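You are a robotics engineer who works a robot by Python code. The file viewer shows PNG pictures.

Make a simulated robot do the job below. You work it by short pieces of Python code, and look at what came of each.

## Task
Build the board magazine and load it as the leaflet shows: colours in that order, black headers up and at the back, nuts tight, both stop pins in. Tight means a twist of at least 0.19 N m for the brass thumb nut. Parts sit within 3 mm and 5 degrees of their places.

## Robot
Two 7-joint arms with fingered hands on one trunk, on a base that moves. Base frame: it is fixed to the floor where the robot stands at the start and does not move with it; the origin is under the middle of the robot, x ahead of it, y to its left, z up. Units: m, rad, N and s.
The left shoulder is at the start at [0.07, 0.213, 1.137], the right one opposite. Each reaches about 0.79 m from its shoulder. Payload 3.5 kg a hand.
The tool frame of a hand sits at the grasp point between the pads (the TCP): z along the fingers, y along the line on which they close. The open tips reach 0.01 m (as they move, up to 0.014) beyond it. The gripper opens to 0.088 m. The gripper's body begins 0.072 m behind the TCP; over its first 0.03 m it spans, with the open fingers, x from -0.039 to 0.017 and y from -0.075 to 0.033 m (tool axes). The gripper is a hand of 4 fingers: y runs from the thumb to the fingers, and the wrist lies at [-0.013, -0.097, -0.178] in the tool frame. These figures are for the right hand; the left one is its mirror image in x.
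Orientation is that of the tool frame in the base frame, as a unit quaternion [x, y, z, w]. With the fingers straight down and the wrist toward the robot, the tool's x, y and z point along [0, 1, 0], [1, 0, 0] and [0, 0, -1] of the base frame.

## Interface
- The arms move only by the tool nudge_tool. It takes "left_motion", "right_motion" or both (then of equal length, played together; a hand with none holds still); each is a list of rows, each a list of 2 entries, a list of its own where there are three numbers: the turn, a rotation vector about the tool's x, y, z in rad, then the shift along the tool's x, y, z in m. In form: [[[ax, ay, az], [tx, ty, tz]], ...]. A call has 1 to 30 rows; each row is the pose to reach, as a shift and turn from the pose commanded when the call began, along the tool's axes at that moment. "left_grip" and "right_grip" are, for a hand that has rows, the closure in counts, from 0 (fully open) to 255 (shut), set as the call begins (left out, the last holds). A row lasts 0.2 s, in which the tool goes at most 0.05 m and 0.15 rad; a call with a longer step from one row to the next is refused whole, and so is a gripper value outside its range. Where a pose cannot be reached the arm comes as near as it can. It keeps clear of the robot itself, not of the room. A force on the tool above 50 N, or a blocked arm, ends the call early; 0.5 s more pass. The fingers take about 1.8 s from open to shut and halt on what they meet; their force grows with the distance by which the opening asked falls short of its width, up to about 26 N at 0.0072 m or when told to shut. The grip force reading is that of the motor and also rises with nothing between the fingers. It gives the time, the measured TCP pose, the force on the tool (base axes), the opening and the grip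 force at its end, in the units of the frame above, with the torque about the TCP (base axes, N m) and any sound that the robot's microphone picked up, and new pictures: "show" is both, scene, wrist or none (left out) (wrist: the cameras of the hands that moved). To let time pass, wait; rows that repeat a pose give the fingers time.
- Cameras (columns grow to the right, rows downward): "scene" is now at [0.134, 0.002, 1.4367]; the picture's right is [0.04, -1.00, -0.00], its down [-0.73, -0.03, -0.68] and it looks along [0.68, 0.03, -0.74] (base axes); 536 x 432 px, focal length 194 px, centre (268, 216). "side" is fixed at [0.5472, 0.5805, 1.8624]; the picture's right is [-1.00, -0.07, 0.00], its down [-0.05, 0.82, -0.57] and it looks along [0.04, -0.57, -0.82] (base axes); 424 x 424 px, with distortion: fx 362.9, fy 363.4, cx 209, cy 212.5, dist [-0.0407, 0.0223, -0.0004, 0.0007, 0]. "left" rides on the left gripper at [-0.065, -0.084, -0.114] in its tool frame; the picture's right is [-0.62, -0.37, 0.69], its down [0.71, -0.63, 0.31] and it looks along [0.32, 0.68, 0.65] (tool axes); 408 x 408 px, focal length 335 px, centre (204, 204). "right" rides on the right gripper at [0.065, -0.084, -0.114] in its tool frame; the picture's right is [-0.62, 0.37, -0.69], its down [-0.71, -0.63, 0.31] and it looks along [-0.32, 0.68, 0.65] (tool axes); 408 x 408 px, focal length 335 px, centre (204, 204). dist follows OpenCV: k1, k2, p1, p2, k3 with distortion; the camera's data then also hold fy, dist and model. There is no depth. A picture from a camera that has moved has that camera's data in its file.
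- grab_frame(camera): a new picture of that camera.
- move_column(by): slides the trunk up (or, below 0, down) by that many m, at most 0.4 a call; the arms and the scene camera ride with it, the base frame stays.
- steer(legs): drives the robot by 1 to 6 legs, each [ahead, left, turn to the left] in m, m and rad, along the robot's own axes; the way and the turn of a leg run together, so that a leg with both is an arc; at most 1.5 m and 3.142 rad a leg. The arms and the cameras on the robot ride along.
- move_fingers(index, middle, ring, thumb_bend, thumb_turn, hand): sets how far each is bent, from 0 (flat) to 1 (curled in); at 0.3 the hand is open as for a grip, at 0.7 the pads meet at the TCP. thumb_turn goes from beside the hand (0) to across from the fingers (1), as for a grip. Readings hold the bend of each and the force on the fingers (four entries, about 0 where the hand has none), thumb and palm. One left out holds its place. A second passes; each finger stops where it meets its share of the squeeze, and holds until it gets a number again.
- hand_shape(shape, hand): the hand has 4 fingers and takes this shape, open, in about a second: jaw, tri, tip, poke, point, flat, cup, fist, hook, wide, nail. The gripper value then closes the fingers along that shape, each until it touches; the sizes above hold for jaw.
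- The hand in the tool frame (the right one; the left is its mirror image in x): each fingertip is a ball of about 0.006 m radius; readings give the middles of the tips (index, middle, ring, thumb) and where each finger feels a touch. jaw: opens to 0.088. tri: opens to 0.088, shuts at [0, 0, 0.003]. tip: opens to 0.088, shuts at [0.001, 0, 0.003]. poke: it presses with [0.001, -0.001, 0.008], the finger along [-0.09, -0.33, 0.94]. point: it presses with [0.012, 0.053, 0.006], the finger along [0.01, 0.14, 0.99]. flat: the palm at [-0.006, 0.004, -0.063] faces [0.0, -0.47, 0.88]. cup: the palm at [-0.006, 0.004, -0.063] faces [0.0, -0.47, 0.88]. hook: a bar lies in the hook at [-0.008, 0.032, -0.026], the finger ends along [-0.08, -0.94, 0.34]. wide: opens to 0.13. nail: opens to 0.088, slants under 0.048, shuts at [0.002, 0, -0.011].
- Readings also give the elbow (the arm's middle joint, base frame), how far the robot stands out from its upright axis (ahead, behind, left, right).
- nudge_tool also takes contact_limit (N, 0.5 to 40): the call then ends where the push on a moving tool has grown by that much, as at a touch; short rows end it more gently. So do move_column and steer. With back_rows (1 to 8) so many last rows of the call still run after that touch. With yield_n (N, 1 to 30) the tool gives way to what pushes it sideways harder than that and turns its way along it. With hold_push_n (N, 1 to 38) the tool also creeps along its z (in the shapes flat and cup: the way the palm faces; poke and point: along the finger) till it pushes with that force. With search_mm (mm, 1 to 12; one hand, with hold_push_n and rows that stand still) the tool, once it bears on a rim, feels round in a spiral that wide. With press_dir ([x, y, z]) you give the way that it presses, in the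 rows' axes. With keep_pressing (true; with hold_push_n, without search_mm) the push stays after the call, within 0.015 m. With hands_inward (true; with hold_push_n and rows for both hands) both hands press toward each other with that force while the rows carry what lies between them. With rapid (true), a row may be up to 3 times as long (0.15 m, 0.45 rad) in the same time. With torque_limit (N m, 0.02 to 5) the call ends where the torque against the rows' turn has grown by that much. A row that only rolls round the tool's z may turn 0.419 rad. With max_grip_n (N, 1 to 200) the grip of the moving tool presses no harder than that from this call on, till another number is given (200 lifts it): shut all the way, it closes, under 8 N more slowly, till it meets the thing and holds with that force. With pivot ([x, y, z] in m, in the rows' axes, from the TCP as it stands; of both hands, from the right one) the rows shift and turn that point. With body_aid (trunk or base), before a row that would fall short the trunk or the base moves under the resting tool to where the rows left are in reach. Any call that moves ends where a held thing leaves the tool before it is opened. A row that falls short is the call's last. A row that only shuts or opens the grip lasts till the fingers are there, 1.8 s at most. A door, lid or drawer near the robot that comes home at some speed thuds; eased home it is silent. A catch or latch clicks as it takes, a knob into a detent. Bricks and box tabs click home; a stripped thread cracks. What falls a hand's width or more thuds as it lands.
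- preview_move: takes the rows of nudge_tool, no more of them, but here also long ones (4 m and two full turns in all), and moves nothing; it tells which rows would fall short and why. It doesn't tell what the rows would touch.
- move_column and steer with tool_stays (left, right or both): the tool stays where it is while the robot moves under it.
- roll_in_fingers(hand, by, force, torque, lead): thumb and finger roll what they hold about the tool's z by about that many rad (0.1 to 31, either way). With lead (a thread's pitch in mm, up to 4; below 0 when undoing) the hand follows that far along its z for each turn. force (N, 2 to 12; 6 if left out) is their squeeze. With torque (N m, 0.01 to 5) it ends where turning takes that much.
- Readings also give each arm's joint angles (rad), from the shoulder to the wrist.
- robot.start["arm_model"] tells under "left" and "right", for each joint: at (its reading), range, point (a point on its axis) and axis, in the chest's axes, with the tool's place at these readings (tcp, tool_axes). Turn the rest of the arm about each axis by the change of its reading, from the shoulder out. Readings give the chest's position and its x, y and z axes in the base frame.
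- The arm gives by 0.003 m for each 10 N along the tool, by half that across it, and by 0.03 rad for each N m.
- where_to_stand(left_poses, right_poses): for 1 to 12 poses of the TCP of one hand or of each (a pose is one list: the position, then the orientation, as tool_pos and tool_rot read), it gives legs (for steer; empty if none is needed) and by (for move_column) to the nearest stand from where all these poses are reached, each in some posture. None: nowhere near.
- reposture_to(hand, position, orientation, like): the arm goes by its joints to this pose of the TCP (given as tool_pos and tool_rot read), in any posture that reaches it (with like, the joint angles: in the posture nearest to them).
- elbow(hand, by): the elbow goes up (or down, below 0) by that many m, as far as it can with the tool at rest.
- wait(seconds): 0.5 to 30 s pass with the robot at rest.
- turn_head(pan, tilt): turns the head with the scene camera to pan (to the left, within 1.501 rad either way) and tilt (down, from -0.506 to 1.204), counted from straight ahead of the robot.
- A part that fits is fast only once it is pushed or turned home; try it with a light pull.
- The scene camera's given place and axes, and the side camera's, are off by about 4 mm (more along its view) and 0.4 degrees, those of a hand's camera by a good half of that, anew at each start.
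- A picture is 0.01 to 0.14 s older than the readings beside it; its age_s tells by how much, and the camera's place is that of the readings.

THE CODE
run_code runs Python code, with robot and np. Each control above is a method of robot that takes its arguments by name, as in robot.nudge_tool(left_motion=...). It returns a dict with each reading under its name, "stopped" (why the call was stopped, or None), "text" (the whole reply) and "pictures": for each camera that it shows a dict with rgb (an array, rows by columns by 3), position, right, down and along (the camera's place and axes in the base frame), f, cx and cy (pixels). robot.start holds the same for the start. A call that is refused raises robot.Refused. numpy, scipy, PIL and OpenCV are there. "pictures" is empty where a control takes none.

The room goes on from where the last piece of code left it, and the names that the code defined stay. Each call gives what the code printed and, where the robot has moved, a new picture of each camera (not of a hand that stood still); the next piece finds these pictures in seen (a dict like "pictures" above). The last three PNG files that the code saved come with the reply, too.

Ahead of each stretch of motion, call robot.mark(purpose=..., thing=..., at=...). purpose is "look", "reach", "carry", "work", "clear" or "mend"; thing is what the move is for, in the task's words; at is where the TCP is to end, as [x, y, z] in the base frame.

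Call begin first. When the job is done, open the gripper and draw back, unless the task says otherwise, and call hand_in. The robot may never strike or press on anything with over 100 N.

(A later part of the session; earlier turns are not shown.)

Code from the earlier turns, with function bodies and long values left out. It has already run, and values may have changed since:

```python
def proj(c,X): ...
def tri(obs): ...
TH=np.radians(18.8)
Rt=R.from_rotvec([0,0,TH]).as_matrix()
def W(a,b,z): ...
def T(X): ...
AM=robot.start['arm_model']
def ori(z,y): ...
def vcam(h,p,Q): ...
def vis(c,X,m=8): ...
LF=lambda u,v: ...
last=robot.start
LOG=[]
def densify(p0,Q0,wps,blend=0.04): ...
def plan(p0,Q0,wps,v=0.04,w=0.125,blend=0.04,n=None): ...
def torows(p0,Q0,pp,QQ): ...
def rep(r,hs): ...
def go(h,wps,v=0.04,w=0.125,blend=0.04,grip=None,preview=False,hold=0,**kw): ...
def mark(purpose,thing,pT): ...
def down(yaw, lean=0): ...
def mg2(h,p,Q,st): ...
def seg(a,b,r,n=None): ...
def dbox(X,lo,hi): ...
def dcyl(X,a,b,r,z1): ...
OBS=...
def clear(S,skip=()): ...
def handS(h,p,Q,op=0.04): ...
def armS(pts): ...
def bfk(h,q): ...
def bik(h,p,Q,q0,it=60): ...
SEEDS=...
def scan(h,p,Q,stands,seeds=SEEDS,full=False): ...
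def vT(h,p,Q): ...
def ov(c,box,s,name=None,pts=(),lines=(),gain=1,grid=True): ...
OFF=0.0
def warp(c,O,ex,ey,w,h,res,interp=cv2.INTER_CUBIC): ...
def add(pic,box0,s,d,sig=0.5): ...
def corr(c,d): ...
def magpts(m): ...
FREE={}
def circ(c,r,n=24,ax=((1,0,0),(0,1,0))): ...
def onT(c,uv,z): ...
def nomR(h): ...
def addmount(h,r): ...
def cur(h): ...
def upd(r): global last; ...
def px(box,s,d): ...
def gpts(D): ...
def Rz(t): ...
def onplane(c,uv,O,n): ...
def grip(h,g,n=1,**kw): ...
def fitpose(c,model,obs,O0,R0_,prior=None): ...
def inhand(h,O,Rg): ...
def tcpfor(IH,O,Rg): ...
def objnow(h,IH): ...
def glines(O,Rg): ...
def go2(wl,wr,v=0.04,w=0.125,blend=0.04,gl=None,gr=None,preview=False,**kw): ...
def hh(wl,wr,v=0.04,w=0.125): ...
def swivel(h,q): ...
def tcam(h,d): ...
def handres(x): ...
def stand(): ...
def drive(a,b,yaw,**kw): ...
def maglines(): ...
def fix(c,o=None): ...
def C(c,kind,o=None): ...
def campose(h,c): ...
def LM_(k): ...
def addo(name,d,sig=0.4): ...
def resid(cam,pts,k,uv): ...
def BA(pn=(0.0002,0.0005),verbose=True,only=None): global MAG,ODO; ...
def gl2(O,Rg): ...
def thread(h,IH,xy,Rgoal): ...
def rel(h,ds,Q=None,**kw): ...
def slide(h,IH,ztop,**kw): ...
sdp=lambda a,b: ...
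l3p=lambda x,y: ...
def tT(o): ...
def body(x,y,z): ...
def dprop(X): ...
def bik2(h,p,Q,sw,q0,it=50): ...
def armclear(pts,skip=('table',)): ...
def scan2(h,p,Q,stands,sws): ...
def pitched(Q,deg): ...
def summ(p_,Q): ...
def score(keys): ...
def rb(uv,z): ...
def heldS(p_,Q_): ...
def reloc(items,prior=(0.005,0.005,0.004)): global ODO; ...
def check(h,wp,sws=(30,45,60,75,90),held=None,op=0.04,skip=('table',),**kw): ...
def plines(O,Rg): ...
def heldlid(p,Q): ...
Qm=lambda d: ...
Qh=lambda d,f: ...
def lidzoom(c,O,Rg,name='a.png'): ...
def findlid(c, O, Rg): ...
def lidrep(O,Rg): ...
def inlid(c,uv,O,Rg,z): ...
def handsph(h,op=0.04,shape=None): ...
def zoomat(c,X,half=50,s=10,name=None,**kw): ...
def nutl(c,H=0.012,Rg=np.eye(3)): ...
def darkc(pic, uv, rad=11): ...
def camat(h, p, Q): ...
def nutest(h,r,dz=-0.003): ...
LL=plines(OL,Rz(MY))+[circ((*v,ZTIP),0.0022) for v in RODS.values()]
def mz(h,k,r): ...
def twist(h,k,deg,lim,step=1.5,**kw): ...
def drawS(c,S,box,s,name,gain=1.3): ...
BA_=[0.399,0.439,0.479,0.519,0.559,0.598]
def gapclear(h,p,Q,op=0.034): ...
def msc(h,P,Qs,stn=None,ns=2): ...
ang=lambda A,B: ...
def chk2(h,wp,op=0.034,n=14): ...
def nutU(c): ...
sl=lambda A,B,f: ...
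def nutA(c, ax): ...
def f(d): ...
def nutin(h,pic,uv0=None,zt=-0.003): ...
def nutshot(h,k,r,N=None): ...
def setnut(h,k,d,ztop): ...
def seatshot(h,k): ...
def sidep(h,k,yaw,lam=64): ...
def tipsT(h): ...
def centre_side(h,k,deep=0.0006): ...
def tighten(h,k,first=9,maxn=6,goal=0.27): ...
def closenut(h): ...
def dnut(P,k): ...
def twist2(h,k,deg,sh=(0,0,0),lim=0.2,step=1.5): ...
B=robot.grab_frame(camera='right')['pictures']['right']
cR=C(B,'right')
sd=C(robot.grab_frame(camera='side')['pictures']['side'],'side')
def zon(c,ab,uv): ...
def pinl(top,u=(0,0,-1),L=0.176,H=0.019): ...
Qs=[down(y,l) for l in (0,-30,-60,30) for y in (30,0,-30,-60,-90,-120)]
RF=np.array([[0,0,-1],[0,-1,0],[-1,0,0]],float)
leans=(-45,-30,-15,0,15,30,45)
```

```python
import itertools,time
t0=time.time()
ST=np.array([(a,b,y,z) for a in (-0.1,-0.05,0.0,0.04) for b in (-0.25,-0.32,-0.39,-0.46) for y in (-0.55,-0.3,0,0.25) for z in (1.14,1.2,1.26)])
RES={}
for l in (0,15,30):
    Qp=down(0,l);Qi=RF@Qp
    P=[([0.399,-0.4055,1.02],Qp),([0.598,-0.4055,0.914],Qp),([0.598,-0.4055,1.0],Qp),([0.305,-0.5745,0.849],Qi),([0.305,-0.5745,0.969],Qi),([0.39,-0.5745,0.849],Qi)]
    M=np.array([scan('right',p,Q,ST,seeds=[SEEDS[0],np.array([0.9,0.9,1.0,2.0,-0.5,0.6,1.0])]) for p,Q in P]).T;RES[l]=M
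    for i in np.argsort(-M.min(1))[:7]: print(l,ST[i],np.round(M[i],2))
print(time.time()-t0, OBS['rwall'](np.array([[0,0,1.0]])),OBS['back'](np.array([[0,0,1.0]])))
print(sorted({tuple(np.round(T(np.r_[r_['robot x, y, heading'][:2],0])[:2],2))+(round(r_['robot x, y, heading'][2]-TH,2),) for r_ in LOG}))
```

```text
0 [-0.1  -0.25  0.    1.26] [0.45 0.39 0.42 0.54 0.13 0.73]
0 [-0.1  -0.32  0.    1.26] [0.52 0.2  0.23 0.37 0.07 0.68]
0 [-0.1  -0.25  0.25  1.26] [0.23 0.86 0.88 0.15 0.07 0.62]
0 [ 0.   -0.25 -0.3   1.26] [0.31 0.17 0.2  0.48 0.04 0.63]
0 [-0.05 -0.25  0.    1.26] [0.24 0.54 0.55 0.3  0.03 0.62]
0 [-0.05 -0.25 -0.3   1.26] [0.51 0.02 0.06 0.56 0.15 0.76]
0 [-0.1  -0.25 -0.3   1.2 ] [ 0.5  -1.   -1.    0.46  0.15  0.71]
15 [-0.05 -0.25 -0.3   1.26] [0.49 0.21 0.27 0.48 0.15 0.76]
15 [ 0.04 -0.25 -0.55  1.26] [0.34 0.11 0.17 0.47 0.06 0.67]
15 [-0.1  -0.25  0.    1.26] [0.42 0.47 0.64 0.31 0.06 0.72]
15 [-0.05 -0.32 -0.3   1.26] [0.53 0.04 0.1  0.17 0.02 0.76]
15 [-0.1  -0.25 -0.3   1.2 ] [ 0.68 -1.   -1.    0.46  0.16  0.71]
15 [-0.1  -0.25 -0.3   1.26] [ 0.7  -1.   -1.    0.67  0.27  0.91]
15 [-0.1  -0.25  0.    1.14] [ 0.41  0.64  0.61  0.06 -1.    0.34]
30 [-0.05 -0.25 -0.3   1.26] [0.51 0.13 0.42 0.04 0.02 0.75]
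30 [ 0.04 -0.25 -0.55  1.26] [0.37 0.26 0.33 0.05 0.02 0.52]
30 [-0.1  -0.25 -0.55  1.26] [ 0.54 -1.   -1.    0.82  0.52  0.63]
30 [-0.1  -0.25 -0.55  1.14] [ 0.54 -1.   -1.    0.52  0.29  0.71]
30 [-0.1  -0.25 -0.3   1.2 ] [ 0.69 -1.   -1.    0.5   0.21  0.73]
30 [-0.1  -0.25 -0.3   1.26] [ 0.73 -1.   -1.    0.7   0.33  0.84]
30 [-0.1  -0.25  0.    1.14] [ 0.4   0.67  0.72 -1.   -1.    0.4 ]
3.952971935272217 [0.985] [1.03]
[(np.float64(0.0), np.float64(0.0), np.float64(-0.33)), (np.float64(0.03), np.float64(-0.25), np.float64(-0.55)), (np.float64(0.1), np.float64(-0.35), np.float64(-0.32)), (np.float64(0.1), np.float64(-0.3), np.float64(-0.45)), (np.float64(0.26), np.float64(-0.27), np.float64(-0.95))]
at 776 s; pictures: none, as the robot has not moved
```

```python
ST=np.array([(a,b,y,z) for a in (-0.2,-0.15,-0.1,-0.05,0.0,0.05) for b in (0.0,-0.06,-0.12,-0.18,-0.25) for y in (-0.55,-0.3,-0.1,0.1,0.3) for z in (1.2,1.26)])
def poses(l):
    Qp=down(0,l);Qi=RF@Qp
    return [([0.399,-0.4055,1.02],Qp),([0.598,-0.4055,0.914],Qp),([0.598,-0.4055,1.0],Qp),([0.305,-0.5745,0.849],Qi),([0.305,-0.5745,0.969],Qi),([0.39,-0.5745,0.849],Qi)]
SD2=[SEEDS[0],np.array([0.9,0.9,1.0,2.0,-0.5,0.6,1.0])]
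for l in (-15,0,15,30):
    M=np.array([scan('right',p,Q,ST,seeds=SD2) for p,Q in poses(l)]).T
    for i in np.argsort(-M.min(1))[:5]: print('R',l,ST[i],np.round(M[i],2))
ST=np.array([(a,b,y,z) for a in (-0.15,-0.1,-0.05,0.0,0.05) for b in (-0.25,-0.33,-0.41,-0.5,-0.58) for y in (-0.9,-0.55,-0.3,0,0.3) for z in (1.2,1.26)])
for l in (-30,-15,0,15):
    M=np.array([scan('left',p,Q,ST,seeds=SD2) for p,Q in poses(l)]).T
    for i in np.argsort(-M.min(1))[:5]: print('L',l,ST[i],np.round(M[i],2))
    print('L here',l,np.round([scan('left',p,Q,[stand()],seeds=SD2)[0] for p,Q in poses(l)],2))
```

```text
R -15 [-0.05  0.   -0.1   1.26] [0.47 0.54 0.71 0.75 0.78 0.58]
R -15 [-0.05  0.   -0.1   1.2 ] [0.46 0.68 0.68 0.99 0.67 0.86]
R -15 [ 0.    0.   -0.3   1.26] [0.42 0.5  0.53 0.85 0.91 0.65]
R -15 [-0.15 -0.18  0.3   1.26] [0.41 0.56 0.73 0.48 0.44 0.76]
R -15 [ 0.   0.  -0.3  1.2] [0.4  0.53 0.51 1.08 0.81 0.91]
R 0 [-0.1  -0.06  0.1   1.26] [0.51 0.48 0.66 0.62 0.58 0.89]
R 0 [ 0.    0.   -0.3   1.26] [0.51 0.48 0.66 0.95 0.71 0.9 ]
R 0 [ 0.   0.  -0.3  1.2] [0.47 0.62 0.67 0.87 0.6  1.04]
R 0 [-0.05 -0.06 -0.1   1.26] [0.43 0.59 0.75 0.77 0.52 1.  ]
R 0 [-0.05  0.   -0.1   1.2 ] [0.43 0.55 0.65 0.91 0.61 1.08]
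R 15 [ 0.    0.   -0.1   1.26] [0.53 0.62 0.8  0.66 0.52 0.92]
R 15 [ 0.05  0.   -0.3   1.26] [0.49 0.68 0.85 0.79 0.5  1.  ]
R 15 [-0.05  0.    0.1   1.26] [0.6  0.5  0.7  0.53 0.47 0.83]
R 15 [ 0.   0.  -0.3  1.2] [0.55 0.42 0.55 0.72 0.45 0.89]
R 15 [ 0.   0.  -0.1  1.2] [0.42 0.76 0.85 0.69 0.4  0.81]
R 30 [ 0.05  0.   -0.3   1.26] [0.64 0.42 0.66 0.78 0.38 0.9 ]
R 30 [0.   0.   0.1  1.26] [0.59 0.61 0.82 0.44 0.38 0.82]
R 30 [ 0.05  0.   -0.1   1.26] [0.53 0.72 0.91 0.51 0.36 0.84]
R 30 [-0.05  0.    0.1   1.2 ] [0.59 0.39 0.55 0.63 0.34 0.78]
R 30 [ 0.    0.   -0.1   1.26] [0.68 0.33 0.6  0.71 0.41 0.93]
L -30 [-0.15 -0.5  -0.9   1.26] [0.18 0.89 0.73 0.02 0.02 0.04]
L -30 [-0.15 -0.58 -0.55  1.2 ] [0.3  0.86 0.85 0.02 0.04 0.04]
L -30 [-0.15 -0.58 -0.55  1.26] [0.34 0.71 0.88 0.02 0.03 0.2 ]
L -30 [-0.15 -0.25 -0.9   1.2 ] [ 0.19  1.06  0.81  0.13 -1.   -1.  ]
L -30 [-0.15 -0.25 -0.3   1.2 ] [ 0.71 -1.    0.26 -1.   -1.   -1.  ]
L here -30 [ 0.02  0.73  0.59 -1.   -1.   -1.  ]
L -15 [-0.15 -0.41 -0.3   1.26] [0.49 0.42 0.63 0.22 0.03 0.17]
L -15 [-0.15 -0.5  -0.9   1.26] [0.1  0.91 0.71 0.02 0.02 0.21]
L -15 [-0.15 -0.5  -0.9   1.2 ] [0.06 0.82 0.47 0.02 0.08 0.02]
L -15 [-0.15 -0.58 -0.9   1.26] [0.11 0.81 0.68 0.02 0.02 0.02]
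L -15 [-0.15 -0.25 -0.3   1.2 ] [ 0.49 -1.   -1.   -1.   -1.   -1.  ]
L here -15 [ 0.15  0.66  0.49 -1.   -1.   -1.  ]
L 0 [-0.15 -0.58 -0.3   1.26] [0.39 0.59 0.75 0.39 0.18 0.65]
L 0 [-0.15 -0.41 -0.3   1.26] [0.41 0.3  0.38 0.39 0.16 0.39]
L 0 [-0.1  -0.5   0.    1.26] [0.51 0.22 0.25 0.32 0.16 0.39]
L 0 [-0.15 -0.5  -0.3   1.26] [0.44 0.53 0.64 0.38 0.13 0.62]
L 0 [-0.15 -0.25 -0.55  1.2 ] [0.26 0.32 0.32 0.13 0.15 0.11]
L here 0 [ 0.17  0.5   0.34 -1.   -1.   -1.  ]
L 15 [-0.15 -0.5  -0.3   1.26] [0.23 0.37 0.37 0.3  0.36 0.84]
L 15 [-0.15 -0.5  -0.3   1.2 ] [0.2  0.37 0.36 0.46 0.24 0.73]
L 15 [-0.1  -0.58  0.    1.26] [0.38 0.19 0.21 0.29 0.27 0.77]
L 15 [-0.15 -0.41 -0.3   1.2 ] [0.22 0.18 0.17 0.48 0.22 0.63]
L 15 [-0.1  -0.41 -0.3   1.26] [0.18 0.15 0.17 0.45 0.21 0.55]
L here 15 [0.02 0.19 0.33 0.02 0.03 0.17]
at 776 s; pictures: none, as the robot has not moved
```

```python
p,Q=cur('left');mark('clear','brass thumb nut',p+[0.005,0.015,0.03])
r=grip('left',160)
P2=np.array([0.7215,-0.427,1.001])
p,Q=cur('left')
wp=[(p+[0.002,0.012,0.022],Q),((0.50,-0.47,1.07),down(-35,-35)),((0.60,-0.44,1.08),down(-38,-10))]
mark('reach','stop pin',wp[-1][0])
chk2('left',wp);r=go('left',wp)
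r=upd(robot.hand_shape(shape='tri',hand='left'));rep(r,['left']);print(r['left_fingertips'])
A=robot.grab_frame(camera='left')['pictures']['left'];cL=C(A,'left')
zoomat(cL,P2-[0,0,0.02],90,5.5,name='a.png',lines=pinl([*FREE['p1'][:2],1.001])+pinl([*FREE['p2'][:2],1.001]))
```

```text
left t778.8 T [ 0.4216 -0.5252  0.9985] F [-0.   0.2 -0.3] M [-0.02 -0.    0.01] w 0.0344 gf 0.0 ff [0.1, 0.0, 0.0, 0.0, 0.0, 0.1] q [ 1.6   0.54  0.74  2.03 -0.51  0.66 -0.41] stopped: None
    left_mean force: [-0.04, -0.28, -0.46] | right_mean force: [0.13, -0.23, 0.07] | left joints allow a turn about the tool's z of: [3.84, -4.363]
    tips [[0.0, 0.0219, 0.004], [0.0079, -0.003, -0.0406], [0.021, -0.0062, -0.0474], [0.0002, -0.0239, 0.0021]]
left [(9, 0), (27, 15), (35, 22), (43, 29), (51, 38), (60, 47), (68, 57), (75, 68), (84, 81), (94, 93), (105, 104), (115, 117), (125, 109), (131, 105)]
left t781.4 T [ 0.5986 -0.4426  1.0796] F [ 0.8 -0.8  0.5] M [-0.03 -0.01  0.01] w 0.0344 gf 0.0 ff [0.0, 0.1, 0.1, 0.0, 0.0, 0.1] q [ 2.3   0.42  0.57  1.75  0.38 -0.   -0.33] stopped: None
    left joints allow a turn about the tool's z of: [2.094, -1.571]
    err mm [-0.8 -2.  -0.6] deg [-0.61  0.08 -1.4 ]
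left t782.3 T [ 0.5986 -0.4427  1.0794] F [-0.4 -0.7 -0.1] M [0.03 0.01 0.  ] w 0.0772 gf 0.1 ff [0.0, 0.0, 0.0, 0.1, 0.0, 0.0] q [ 2.3   0.42  0.57  1.75  0.38 -0.   -0.33] stopped: None
[[-0.0067, 0.0498, 0.0018], [0.0078, 0.045, 0.0041], [0.0204, -0.0063, -0.0452], [-0.0002, -0.0486, 0.0003]]
box (76, 198, 256, 378) scale 5.5
at 783 s; pictures: scene, left, side, a.png
```

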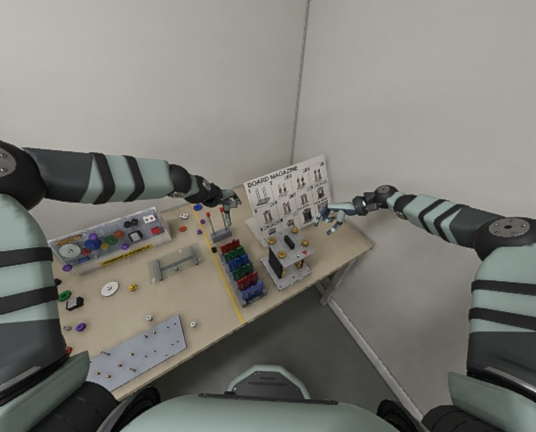

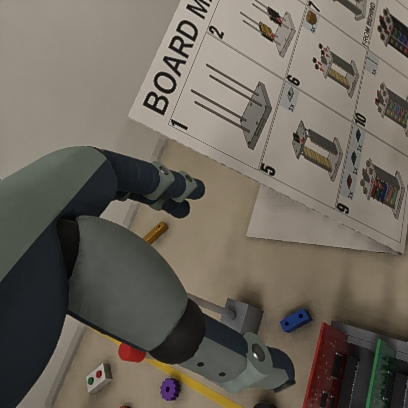

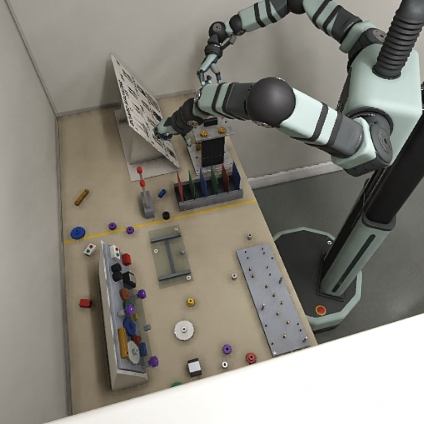

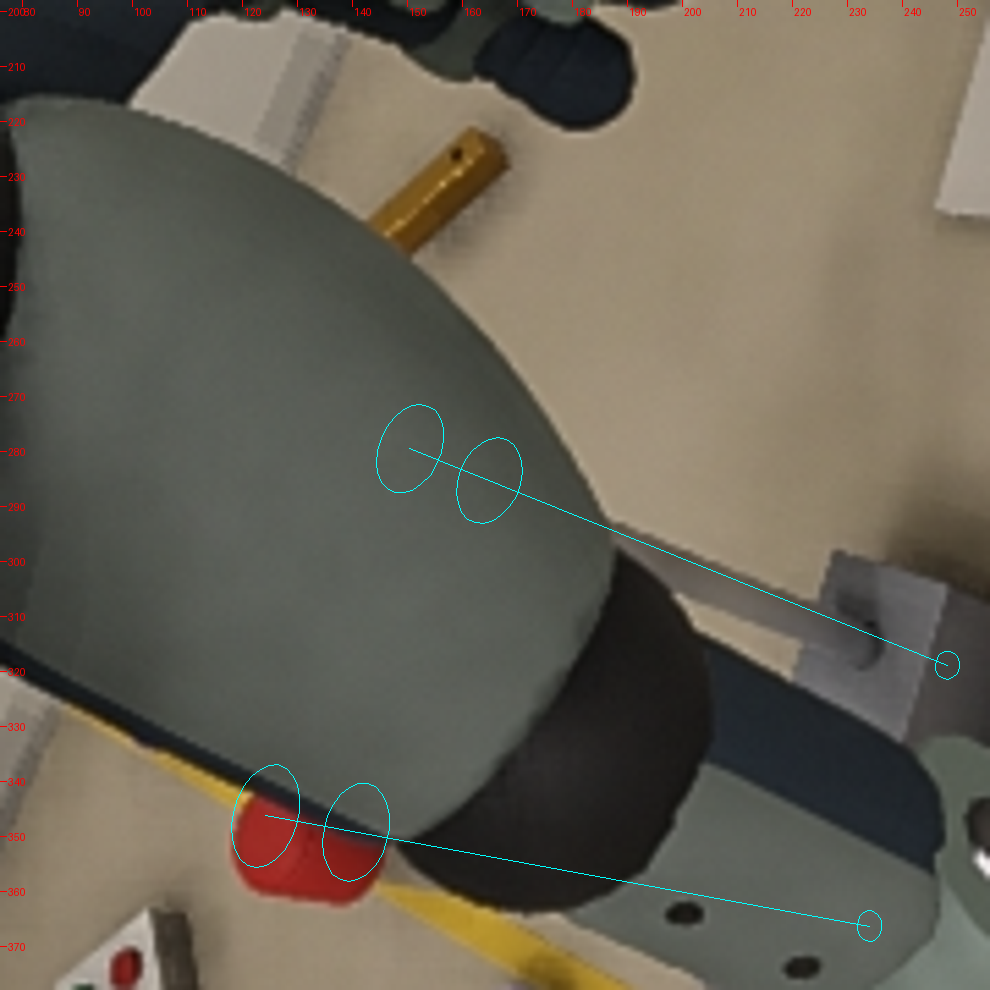

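```python
P2=np.array([0.7218,-0.4262,1.001]);QP=down(-38)
wp=[(P2+[-0.02,-0.002,0.06],QP),(P2+[0,0,0.028],QP)]
print(clear(handS('left',P2+[0,0,-0.004],QP,0.034),('pin2',)))
mark('reach','stop pin',wp[-1][0])
r=go('left',wp,grip=155,v=0.025,hold=1)
A=robot.grab_frame(camera='left')['pictures']['left'];cL=C(A,'left');B=robot.grab_frame(camera='right')['pictures']['right'];cR=C(B,'right')
zoomat(cL,P2-[0,0,0.01],50,9,name='a.png',lines=pinl(P2));zoomat(cR,P2,35,12,name='b.png',lines=pinl(P2),pts=tipsT('left'));print(r['left_fingertips'])
```

```text
(np.float64(0.026), 'pin1')
left t785.1 T [ 0.7231 -0.4272  1.0274] F [-0.2 -0.   0.6] M [0.03 0.01 0.02] w 0.0348 gf 0.1 ff [0.0, 0.1, 0.0, 0.1, 0.1, 0.0] q [ 2.03  0.29  0.44  1.21  0.33 -0.18 -0.51] stopped: None
    left joints allow a turn about the tool's z of: [0.873, -1.047]
    err mm [-0.4  2.  -0.4] deg [ 0.09 -0.    0.08]
box (216, 224, 316, 324) scale 9
box (151, 28, 221, 98) scale 12
[[-0.0075, 0.0226, 0.0024], [0.0071, 0.0227, 0.003], [0.0204, -0.0063, -0.0452], [0.0003, -0.024, 0.0025]]
at 785 s; pictures: scene, left, side, a.png, b.png
```

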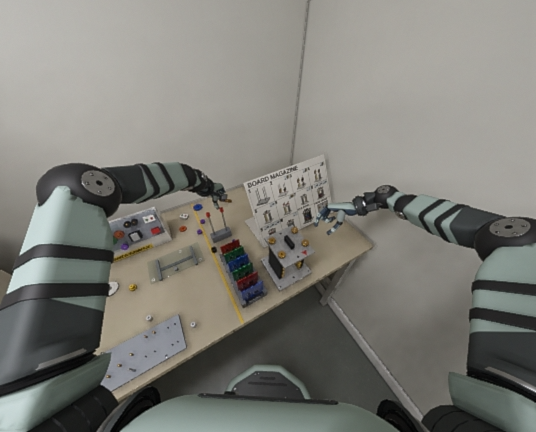

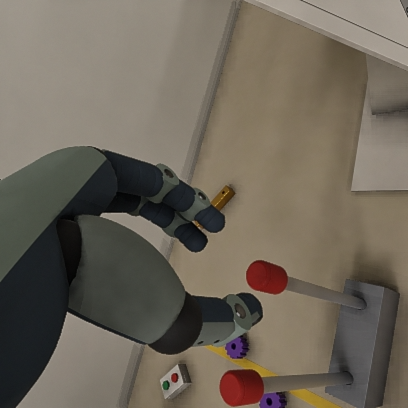

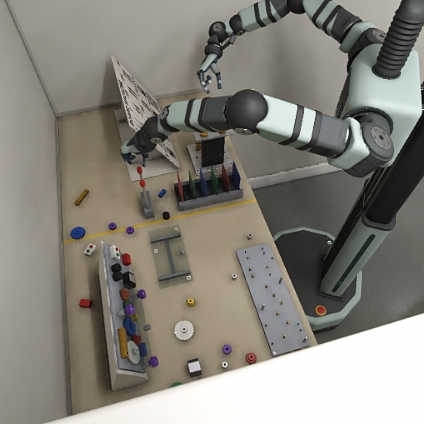

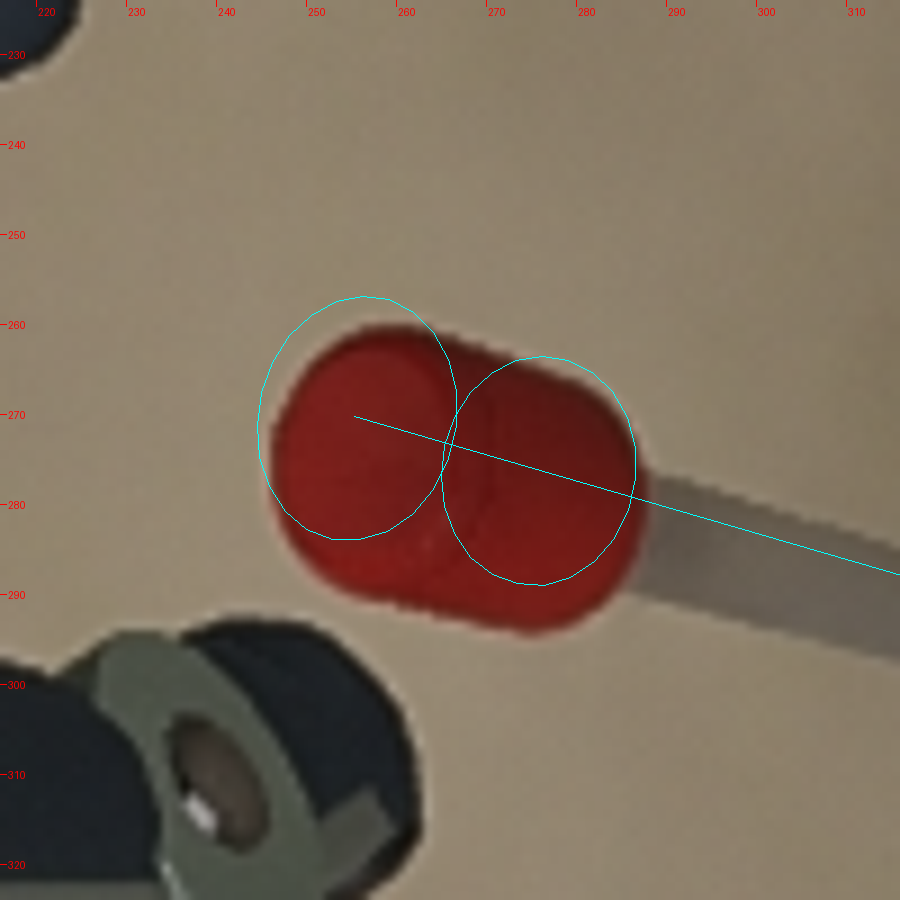

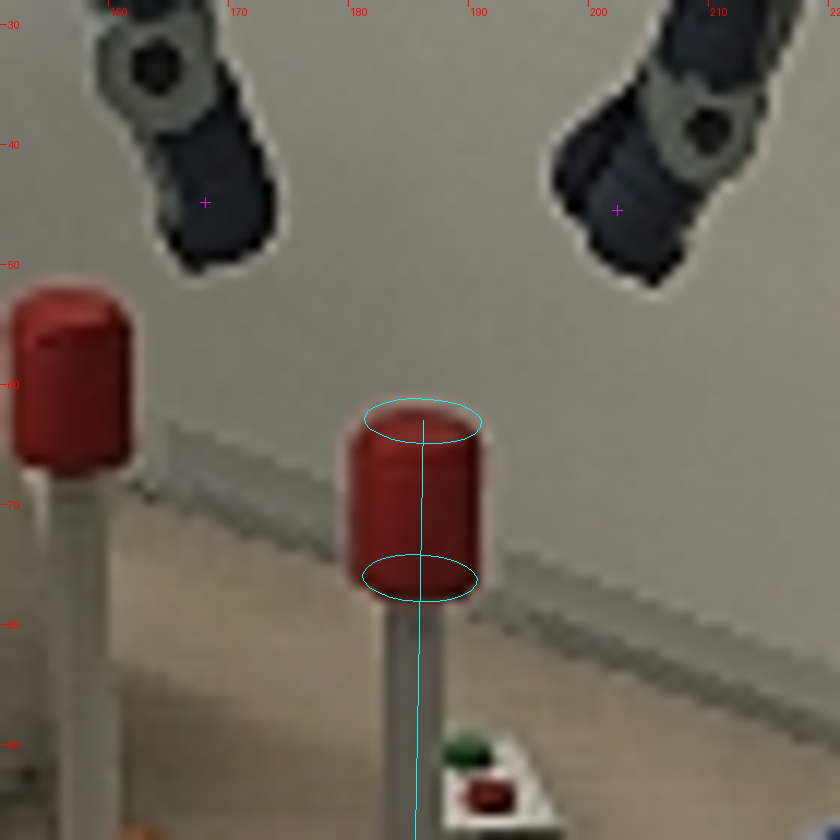

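```python
X,e=tri([(cL,(266.8,277.2)),(cR,(185.4,70.2))]);X=T(X);print('head centre',X,e)
X2,e=tri([(cL,(359,303)),(cR,(184.4,146))]);print('block',T(X2),e)
Xl=onT(cL,(266.8,277.2),0.9912);print(Xl)
hc=np.r_[Xl[:2]*0.7+X[:2]*0.3,0.9912]
p,Q=cur('left');tgt=hc+[0,0,0.0045]-Q@np.array([0,0.0005,0]);d=tgt-p;print(d)
mark('reach','stop pin',tgt)
r=rel('left',[d*[0.6,0.6,0.15],d*[1,1,0.45],d*[1,1,0.75],d*[1,1,0.93],d])
A=robot.grab_frame(camera='left')['pictures']['left'];cL=C(A,'left');B=robot.grab_frame(camera='right')['pictures']['right'];cR=C(B,'right')
def pinl(top,u=(0,0,-1),L=0.177,H=0.020):
    top=np.array(top,float);u=np.array(u,float);e1=np.cross(u,[0,1,0]);e1/=np.linalg.norm(e1);e2=np.cross(u,e1)
    return [circ(top,0.008,ax=(e1,e2)),circ(top+u*H,0.008,ax=(e1,e2)),np.array([top,top+u*L]),circ(top+u*L,0.0035,ax=(e1,e2))]
zoomat(cL,hc,55,8.5,name='a.png',lines=pinl(hc+[0,0,0.01]),gain=1.3);zoomat(cR,hc,35,12,name='b.png',lines=pinl(hc+[0,0,0.01]),pts=tipsT('left'));print(cur('left')[0]-tgt)
```

```text
head centre [ 0.7219 -0.4245  0.9902] [array([-0.4, -0.4]), array([-0.2,  0.1])]
block [ 0.7231 -0.4244  0.8587] [array([-0.2, -0.2]), array([-0.1,  0. ])]
[ 0.7209 -0.4244  0.9912]
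[-0.0006  0.0001 -0.0329]
left t786.4 T [ 0.723  -0.4281  0.996 ] F [ 0.2 -0.8  0.4] M [ 0.03 -0.01 -0.02] w 0.0348 gf 0.0 ff [0.0, 0.1, 0.1, 0.0, 0.0, 0.0] q [ 1.96  0.28  0.44  1.18  0.29 -0.14 -0.51] stopped: None
    left joints allow a turn about the tool's z of: [0.873, -1.047]
box (175, 214, 285, 324) scale 8.5
box (150, 35, 220, 105) scale 12
[ 0.0018 -0.0011  0.0017]
at 786 s; pictures: scene, left, side, a.png, b.png
```

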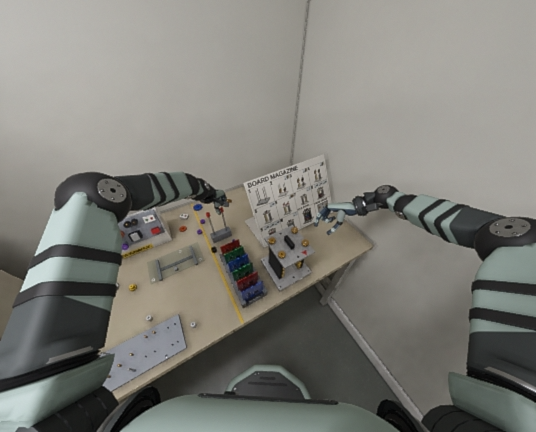

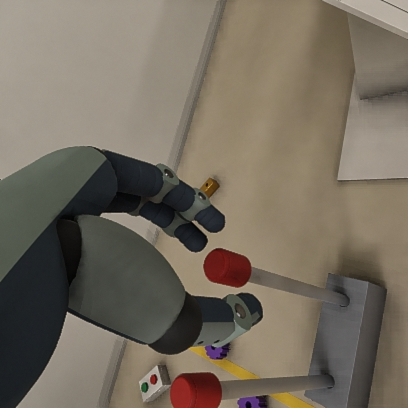

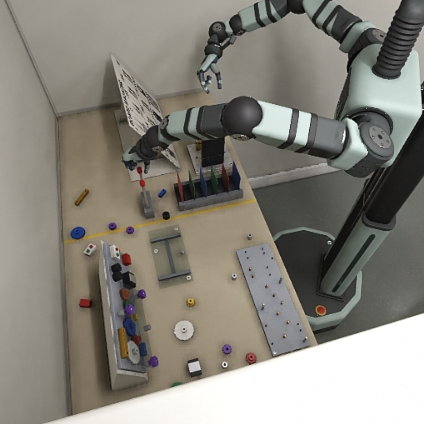

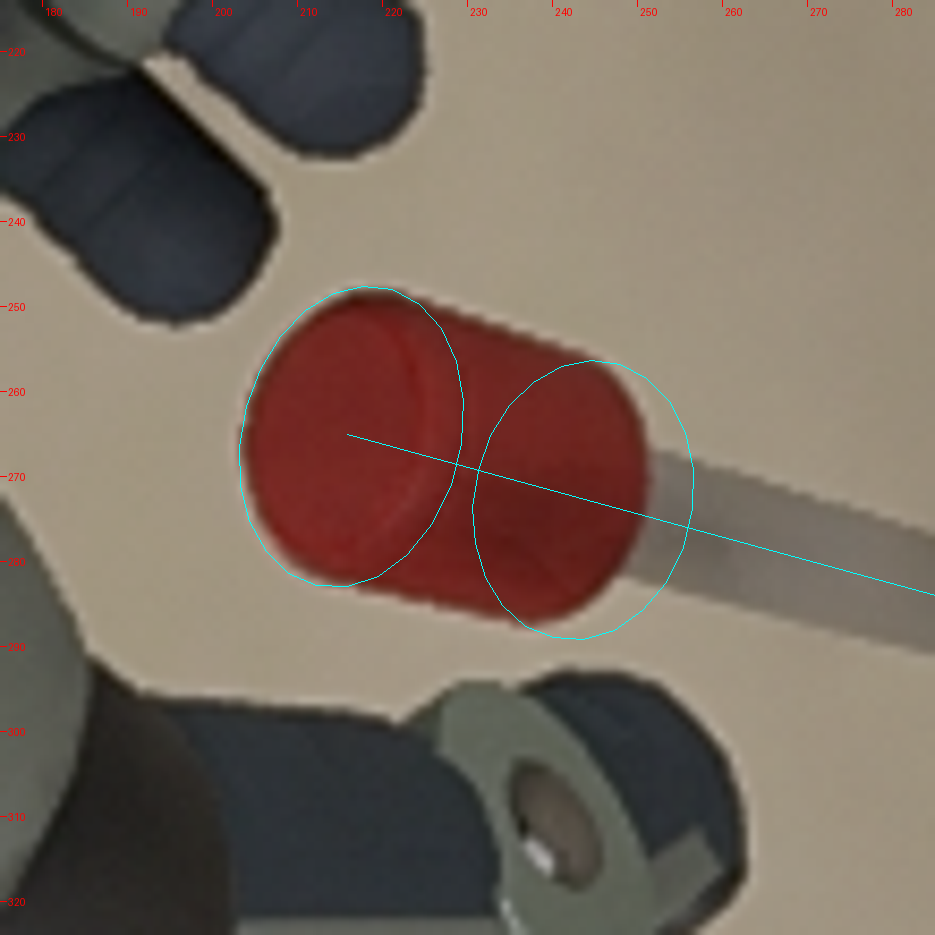

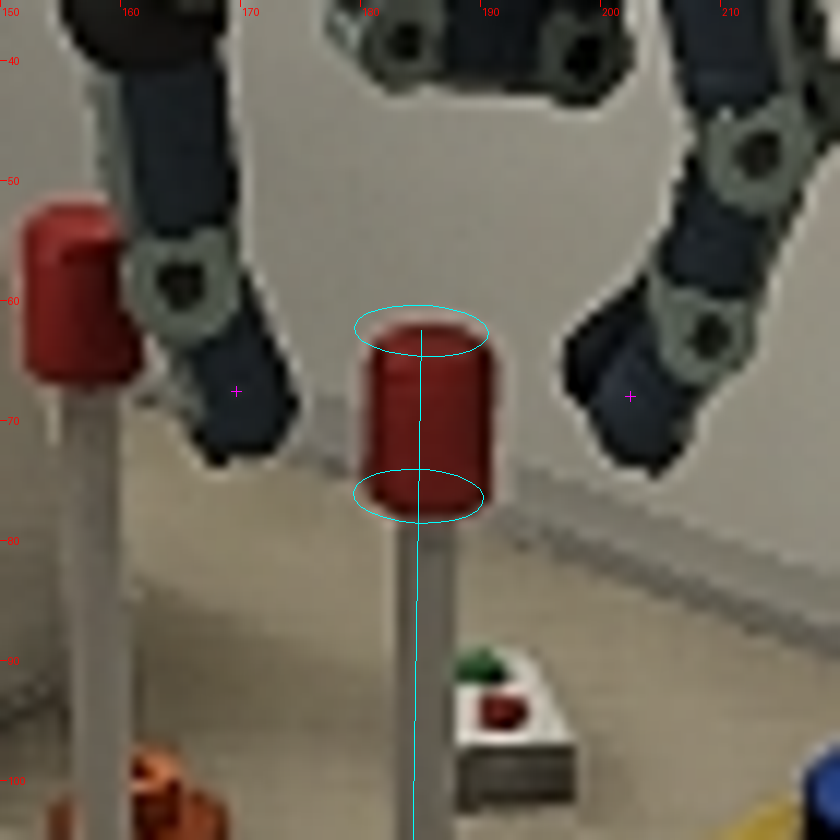

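```python
p,Q=campose('left',A);hc=onT(cL,(227.3,267.8),0.9907);print(hc,Q.T@(hc-p))
d=hc+[0,0,0.0045]-Q@np.array([0,0.0003,0])-p;print(d)
r=rel('left',[d*0.8]*9,left_grip=255,max_grip_n=9);print(r['left_fingertips'])
A=robot.grab_frame(camera='left')['pictures']['left'];cL=C(A,'left');B=robot.grab_frame(camera='right')['pictures']['right'];cR=C(B,'right')
ov(cL,(180,220,400,340),4.8,name='a.png',lines=pinl(hc+[0,0,0.009],H=0.018),gain=1.3);ov(cR,(135,30,215,180),7,name='b.png',lines=pinl(hc+[0,0,0.009],H=0.018))
```

```text
[ 0.7235 -0.4246  0.9907] [0.001  0.0004 0.0067]
[ 0.0007  0.0007 -0.0022]
left t788.6 T [ 0.7232 -0.4256  0.9936] F [-0.2  0.4 -0.1] M [-0.02 -0.02  0.05] w 0.0092 gf 6.5 ff [3.7, 3.7, 0.0, 0.0, 6.7, 0.0] q [ 1.95  0.28  0.44  1.19  0.29 -0.13 -0.51] stopped: None
    left_mean force: [0.14, -0.07, -0.01] | left_touch: [[-0.0046, 0.0046, 0.0026], [0.0043, 0.0057, 0.0033], -, [0.0001, -0.0086, 0.0027]] | right_mean force: [-0.09, -0.05, 0.11] | left joints allow a turn about the tool's z of: [0.873, -1.047]
[[-0.0077, 0.0083, 0.0026], [0.0076, 0.0079, 0.0036], [0.0212, -0.0062, -0.051], [-0.0009, -0.0137, 0.0021]]
at 789 s; pictures: scene, left, side, a.png, b.png
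```

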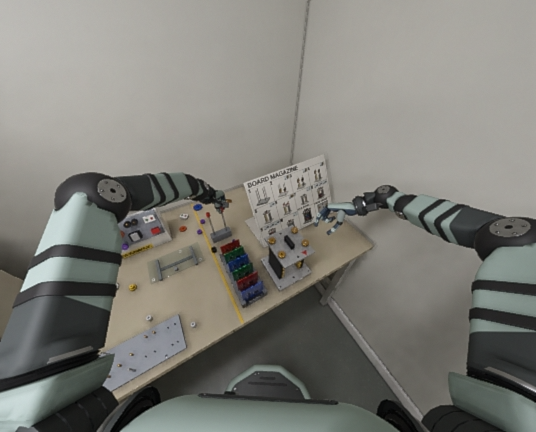

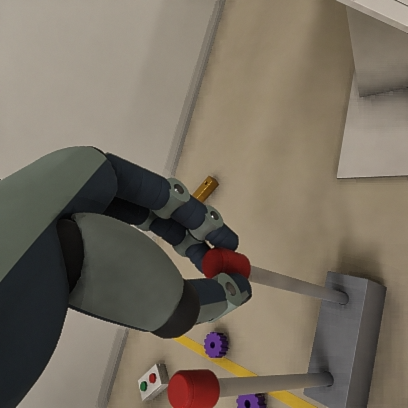

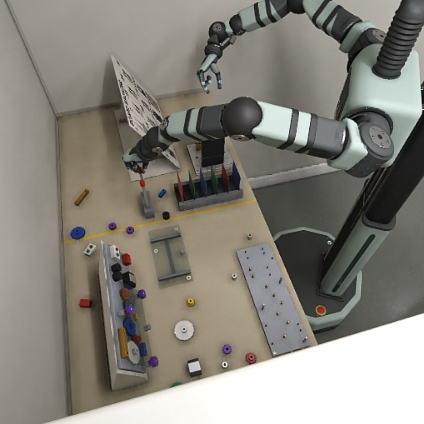

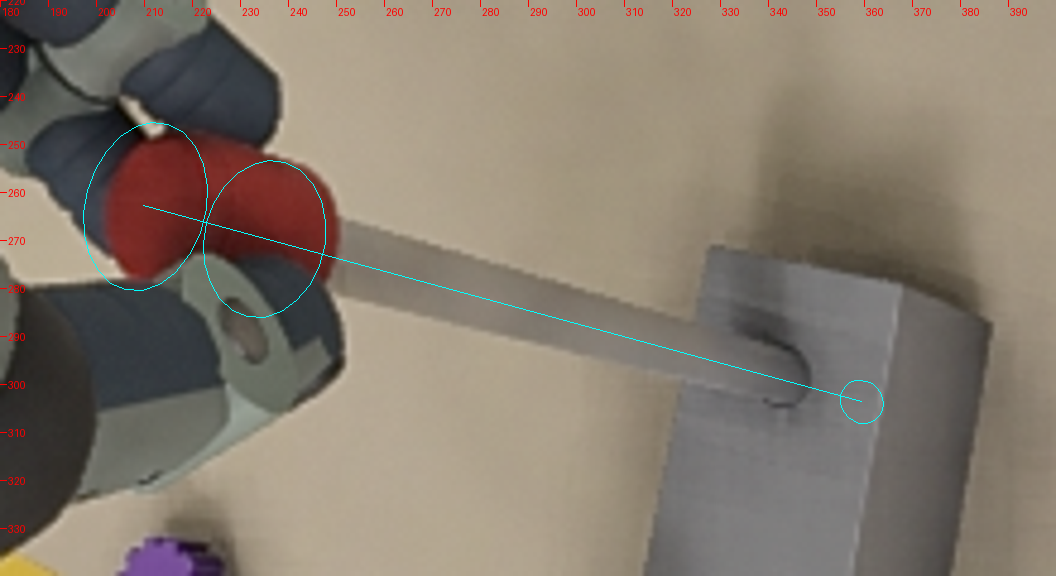

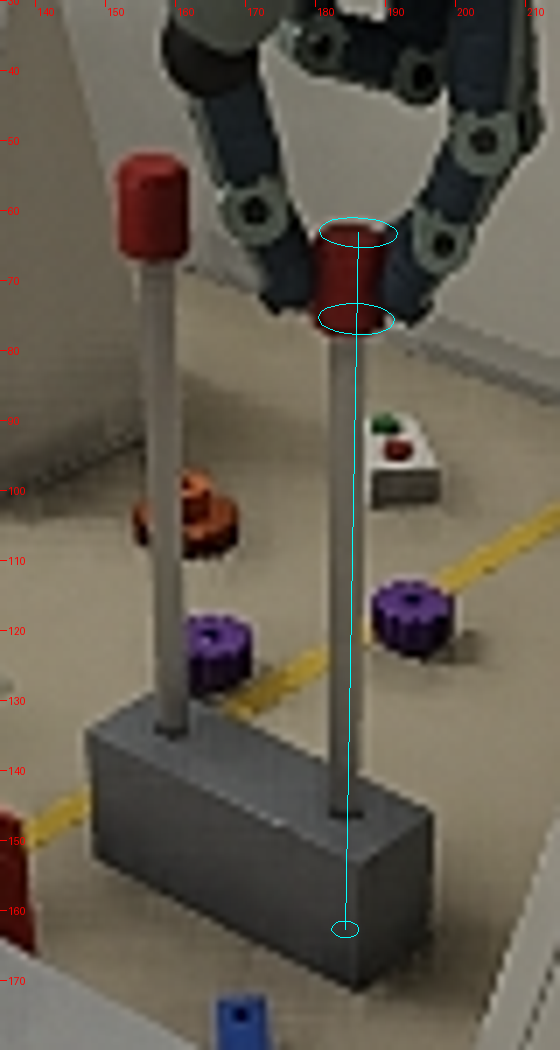

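```python
p,Q=cur('left');LPB=FREE['LPB'];QI=down(-85)
wp=[((0.715,-0.428,1.10),down(-45)),((0.64,-0.45,1.19),down(-62)),((0.545,-0.535,1.205),down(-80)),((LPB[0]+0.003,LPB[1]+0.003,1.195),QI),((LPB[0],LPB[1],1.178),QI)]
print(hh(wp,[cur('right')]).min(),msc('left',[LPB[0],LPB[1],1.0],[QI]))
pp,QQ=plan(p+[0,0,0.055],Q,wp,v=0.03);print([clear(np.array([[*(x-[0,0,s]),0.004] for s in np.linspace(0.02,0.171,12)]),('pin2',)) for x in pp][::2])
go('left',[(p+[0,0,0.055],Q)]+wp,preview=True)
mark('carry','stop pin',wp[-1][0])
r=rel('left',[[0,0,z] for z in (0.003,0.009,0.018,0.028,0.039,0.052)])
A=robot.grab_frame(camera='left')['pictures']['left'];cL=C(A,'left');B=robot.grab_frame(camera='right')['pictures']['right'];cR=C(B,'right')
ov(cL,(180,220,400,340),4.8,name='a.png',gain=1.3);ov(cR,(150,90,215,180),10,name='b.png')
```

```text
0.112 [0.5022]
[(np.float64(0.041), 'pin1'), (np.float64(0.049), 'pin1'), (np.float64(0.076), 'pin1'), (np.float64(0.084), 'leaf'), (np.float64(0.077), 'lid'), (np.float64(0.047), 'lid'), (np.float64(0.026), 'lid')]
12 rows; every row is in reach
left fingertips at the last pose, as now bent (base frame): [[0.658, -0.393, 1.173], [0.672, -0.387, 1.173], [0.679, -0.369, 1.227], [0.656, -0.37, 1.174]]
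left t790.2 T [ 0.7227 -0.4266  1.0452] F [-0.8  0.5 -1.1] M [-0.01  0.01  0.01] w 0.0092 gf 7.2 ff [4.0, 3.7, 0.0, 0.0, 6.6, 0.1] q [ 2.07  0.29  0.44  1.22  0.33 -0.21 -0.5 ] stopped: None
    left_touch: [[-0.0051, 0.0049, 0.0025], [0.004, 0.0048, 0.0034], -, [0.0001, -0.0096, 0.0015]] | left joints allow a turn about the tool's z of: [1.047, -1.047]
at 790 s; pictures: scene, left, side, a.png, b.png
```

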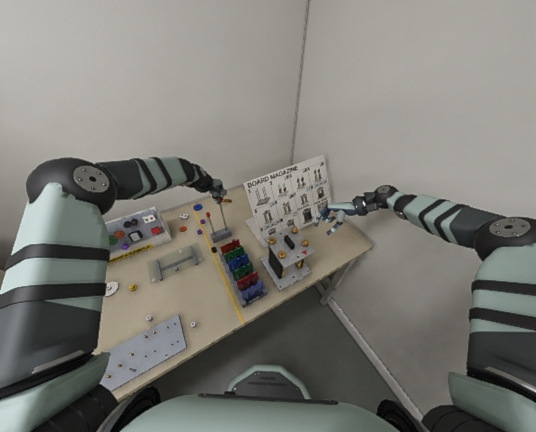

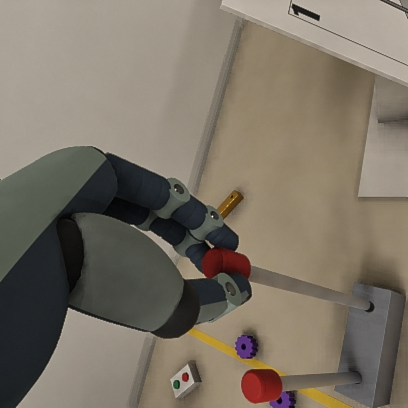

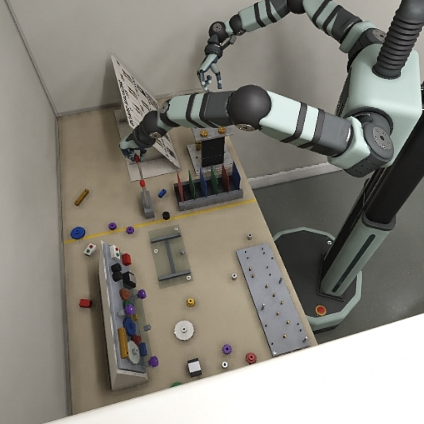

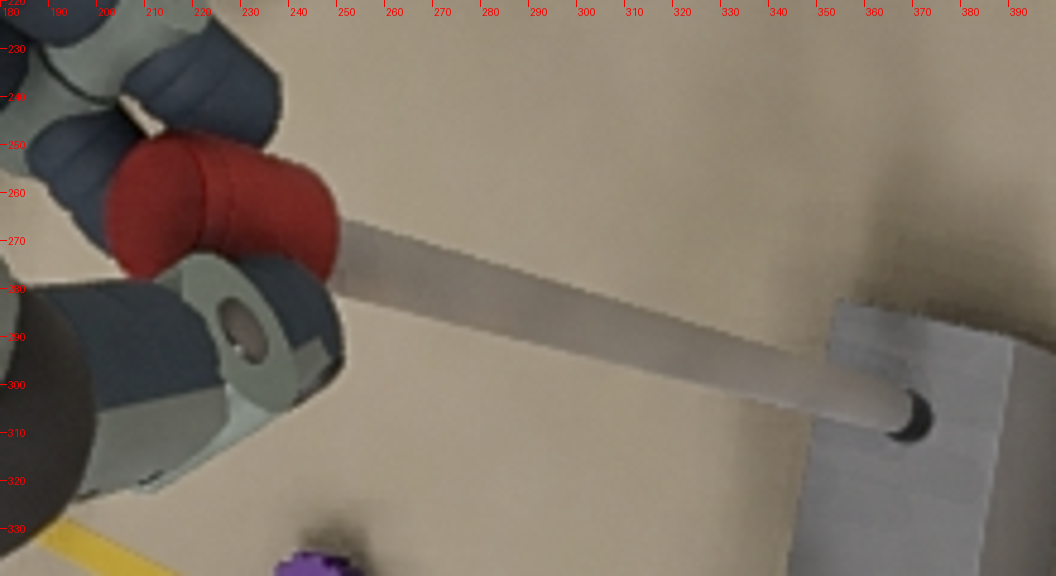

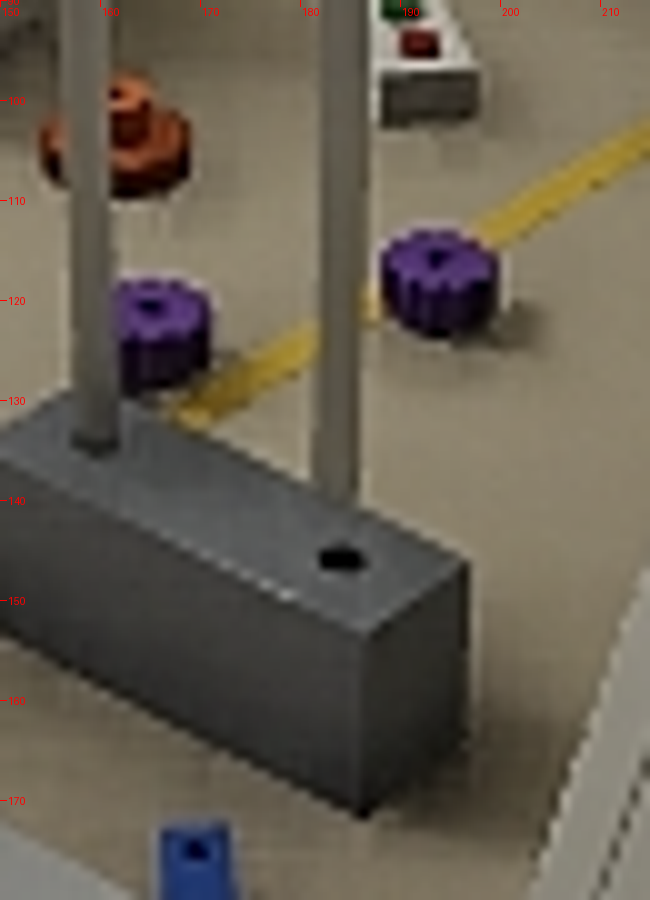

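```python
X,e=tri([(cL,(367.5,306)),(cR,(183.6,141.8))]);X=T(X);p,Q=campose('left',A);print(X,e,Q.T@(X-p),T(tri([(cL,(369.5,306.8)),(cR,(184.1,145.8))])[0]))
ov(cR,(174,132,196,152),40,name='a.png',gain=1.0);ov(cL,(350,292,382,320),30,name='b.png')
```

```text
[ 0.7198 -0.4253  0.8692] [array([0.1, 0.2]), array([ 0.1, -0. ])] [-0.0015 -0.0024  0.1768] [ 0.7215 -0.4251  0.8602]
at 790 s; pictures: a.png, b.png
```

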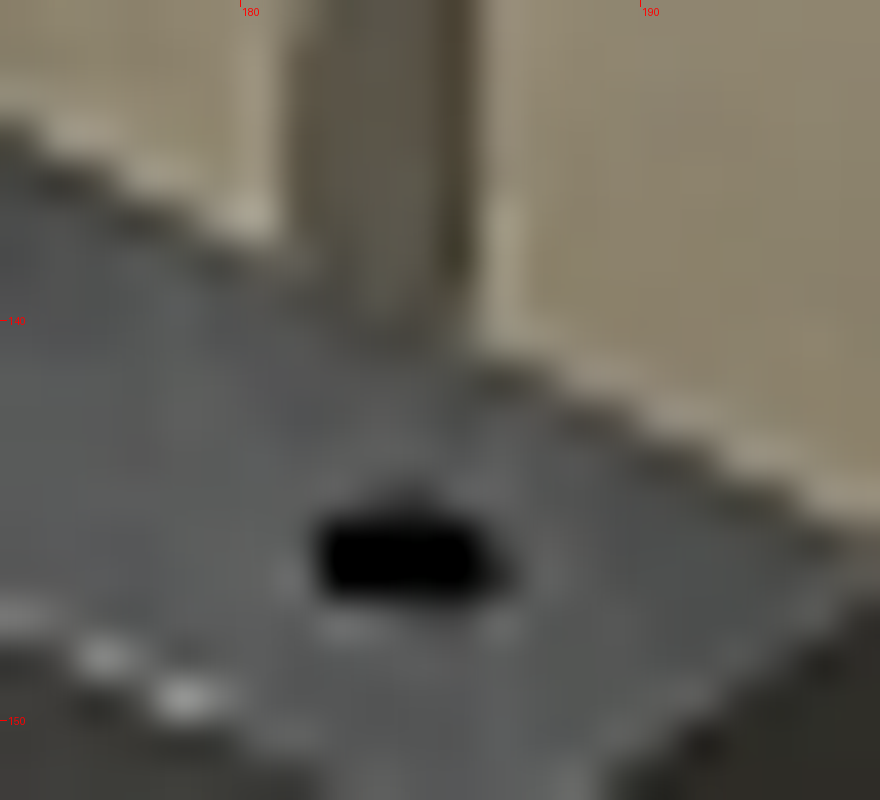

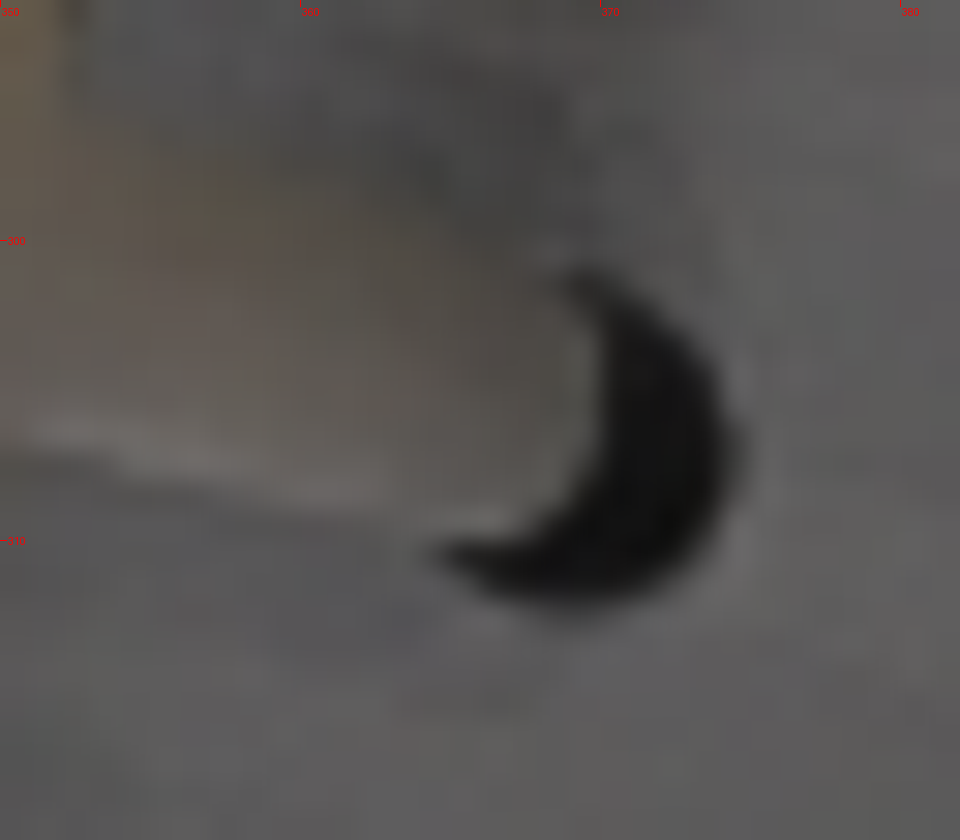

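```python
wp=[((0.718,-0.427,1.10),down(-45)),((0.64,-0.45,1.195),down(-62)),((0.545,-0.535,1.212),down(-80)),((LPB[0]+0.003,LPB[1]+0.003,1.20),QI),((LPB[0],LPB[1],1.181),QI)]
r=go('left',wp,v=0.028,hold=1)
def two():
    A=robot.grab_frame(camera='left')['pictures']['left'];B=robot.grab_frame(camera='right')['pictures']['right'];return A,B,C(A,'left'),C(B,'right')
A,B,cL,cR=two()
zoomat(cL,LPB+[0,0,0.01],35,14,name='a.png',lines=LL,gain=1.2);zoomat(cR,LPB+[0,0,0.015],35,14,name='b.png',lines=LL)
```

```text
left t793.6 T [ 0.5025 -0.5756  1.181 ] F [ 0.1 -0.   1.1] M [ 0.    0.   -0.04] w 0.0099 gf 7.1 ff [3.6, 3.4, 0.0, 0.0, 6.6, 0.0] q [ 2.37  0.07  0.67  1.4   0.18 -0.54 -0.73] stopped: None
    left_touch: [[-0.0044, 0.0049, 0.0035], [0.0051, 0.0053, 0.0044], -, [0.0, -0.0087, 0.0022]] | left joints allow a turn about the tool's z of: [0.873, -1.047]
    err mm [ 0.9  0.  -0.7] deg [0.35 0.06 0.07]
box (331, 269, 401, 339) scale 14
box (126, 142, 196, 212) scale 14
at 794 s; pictures: scene, left, side, a.png, b.png
```

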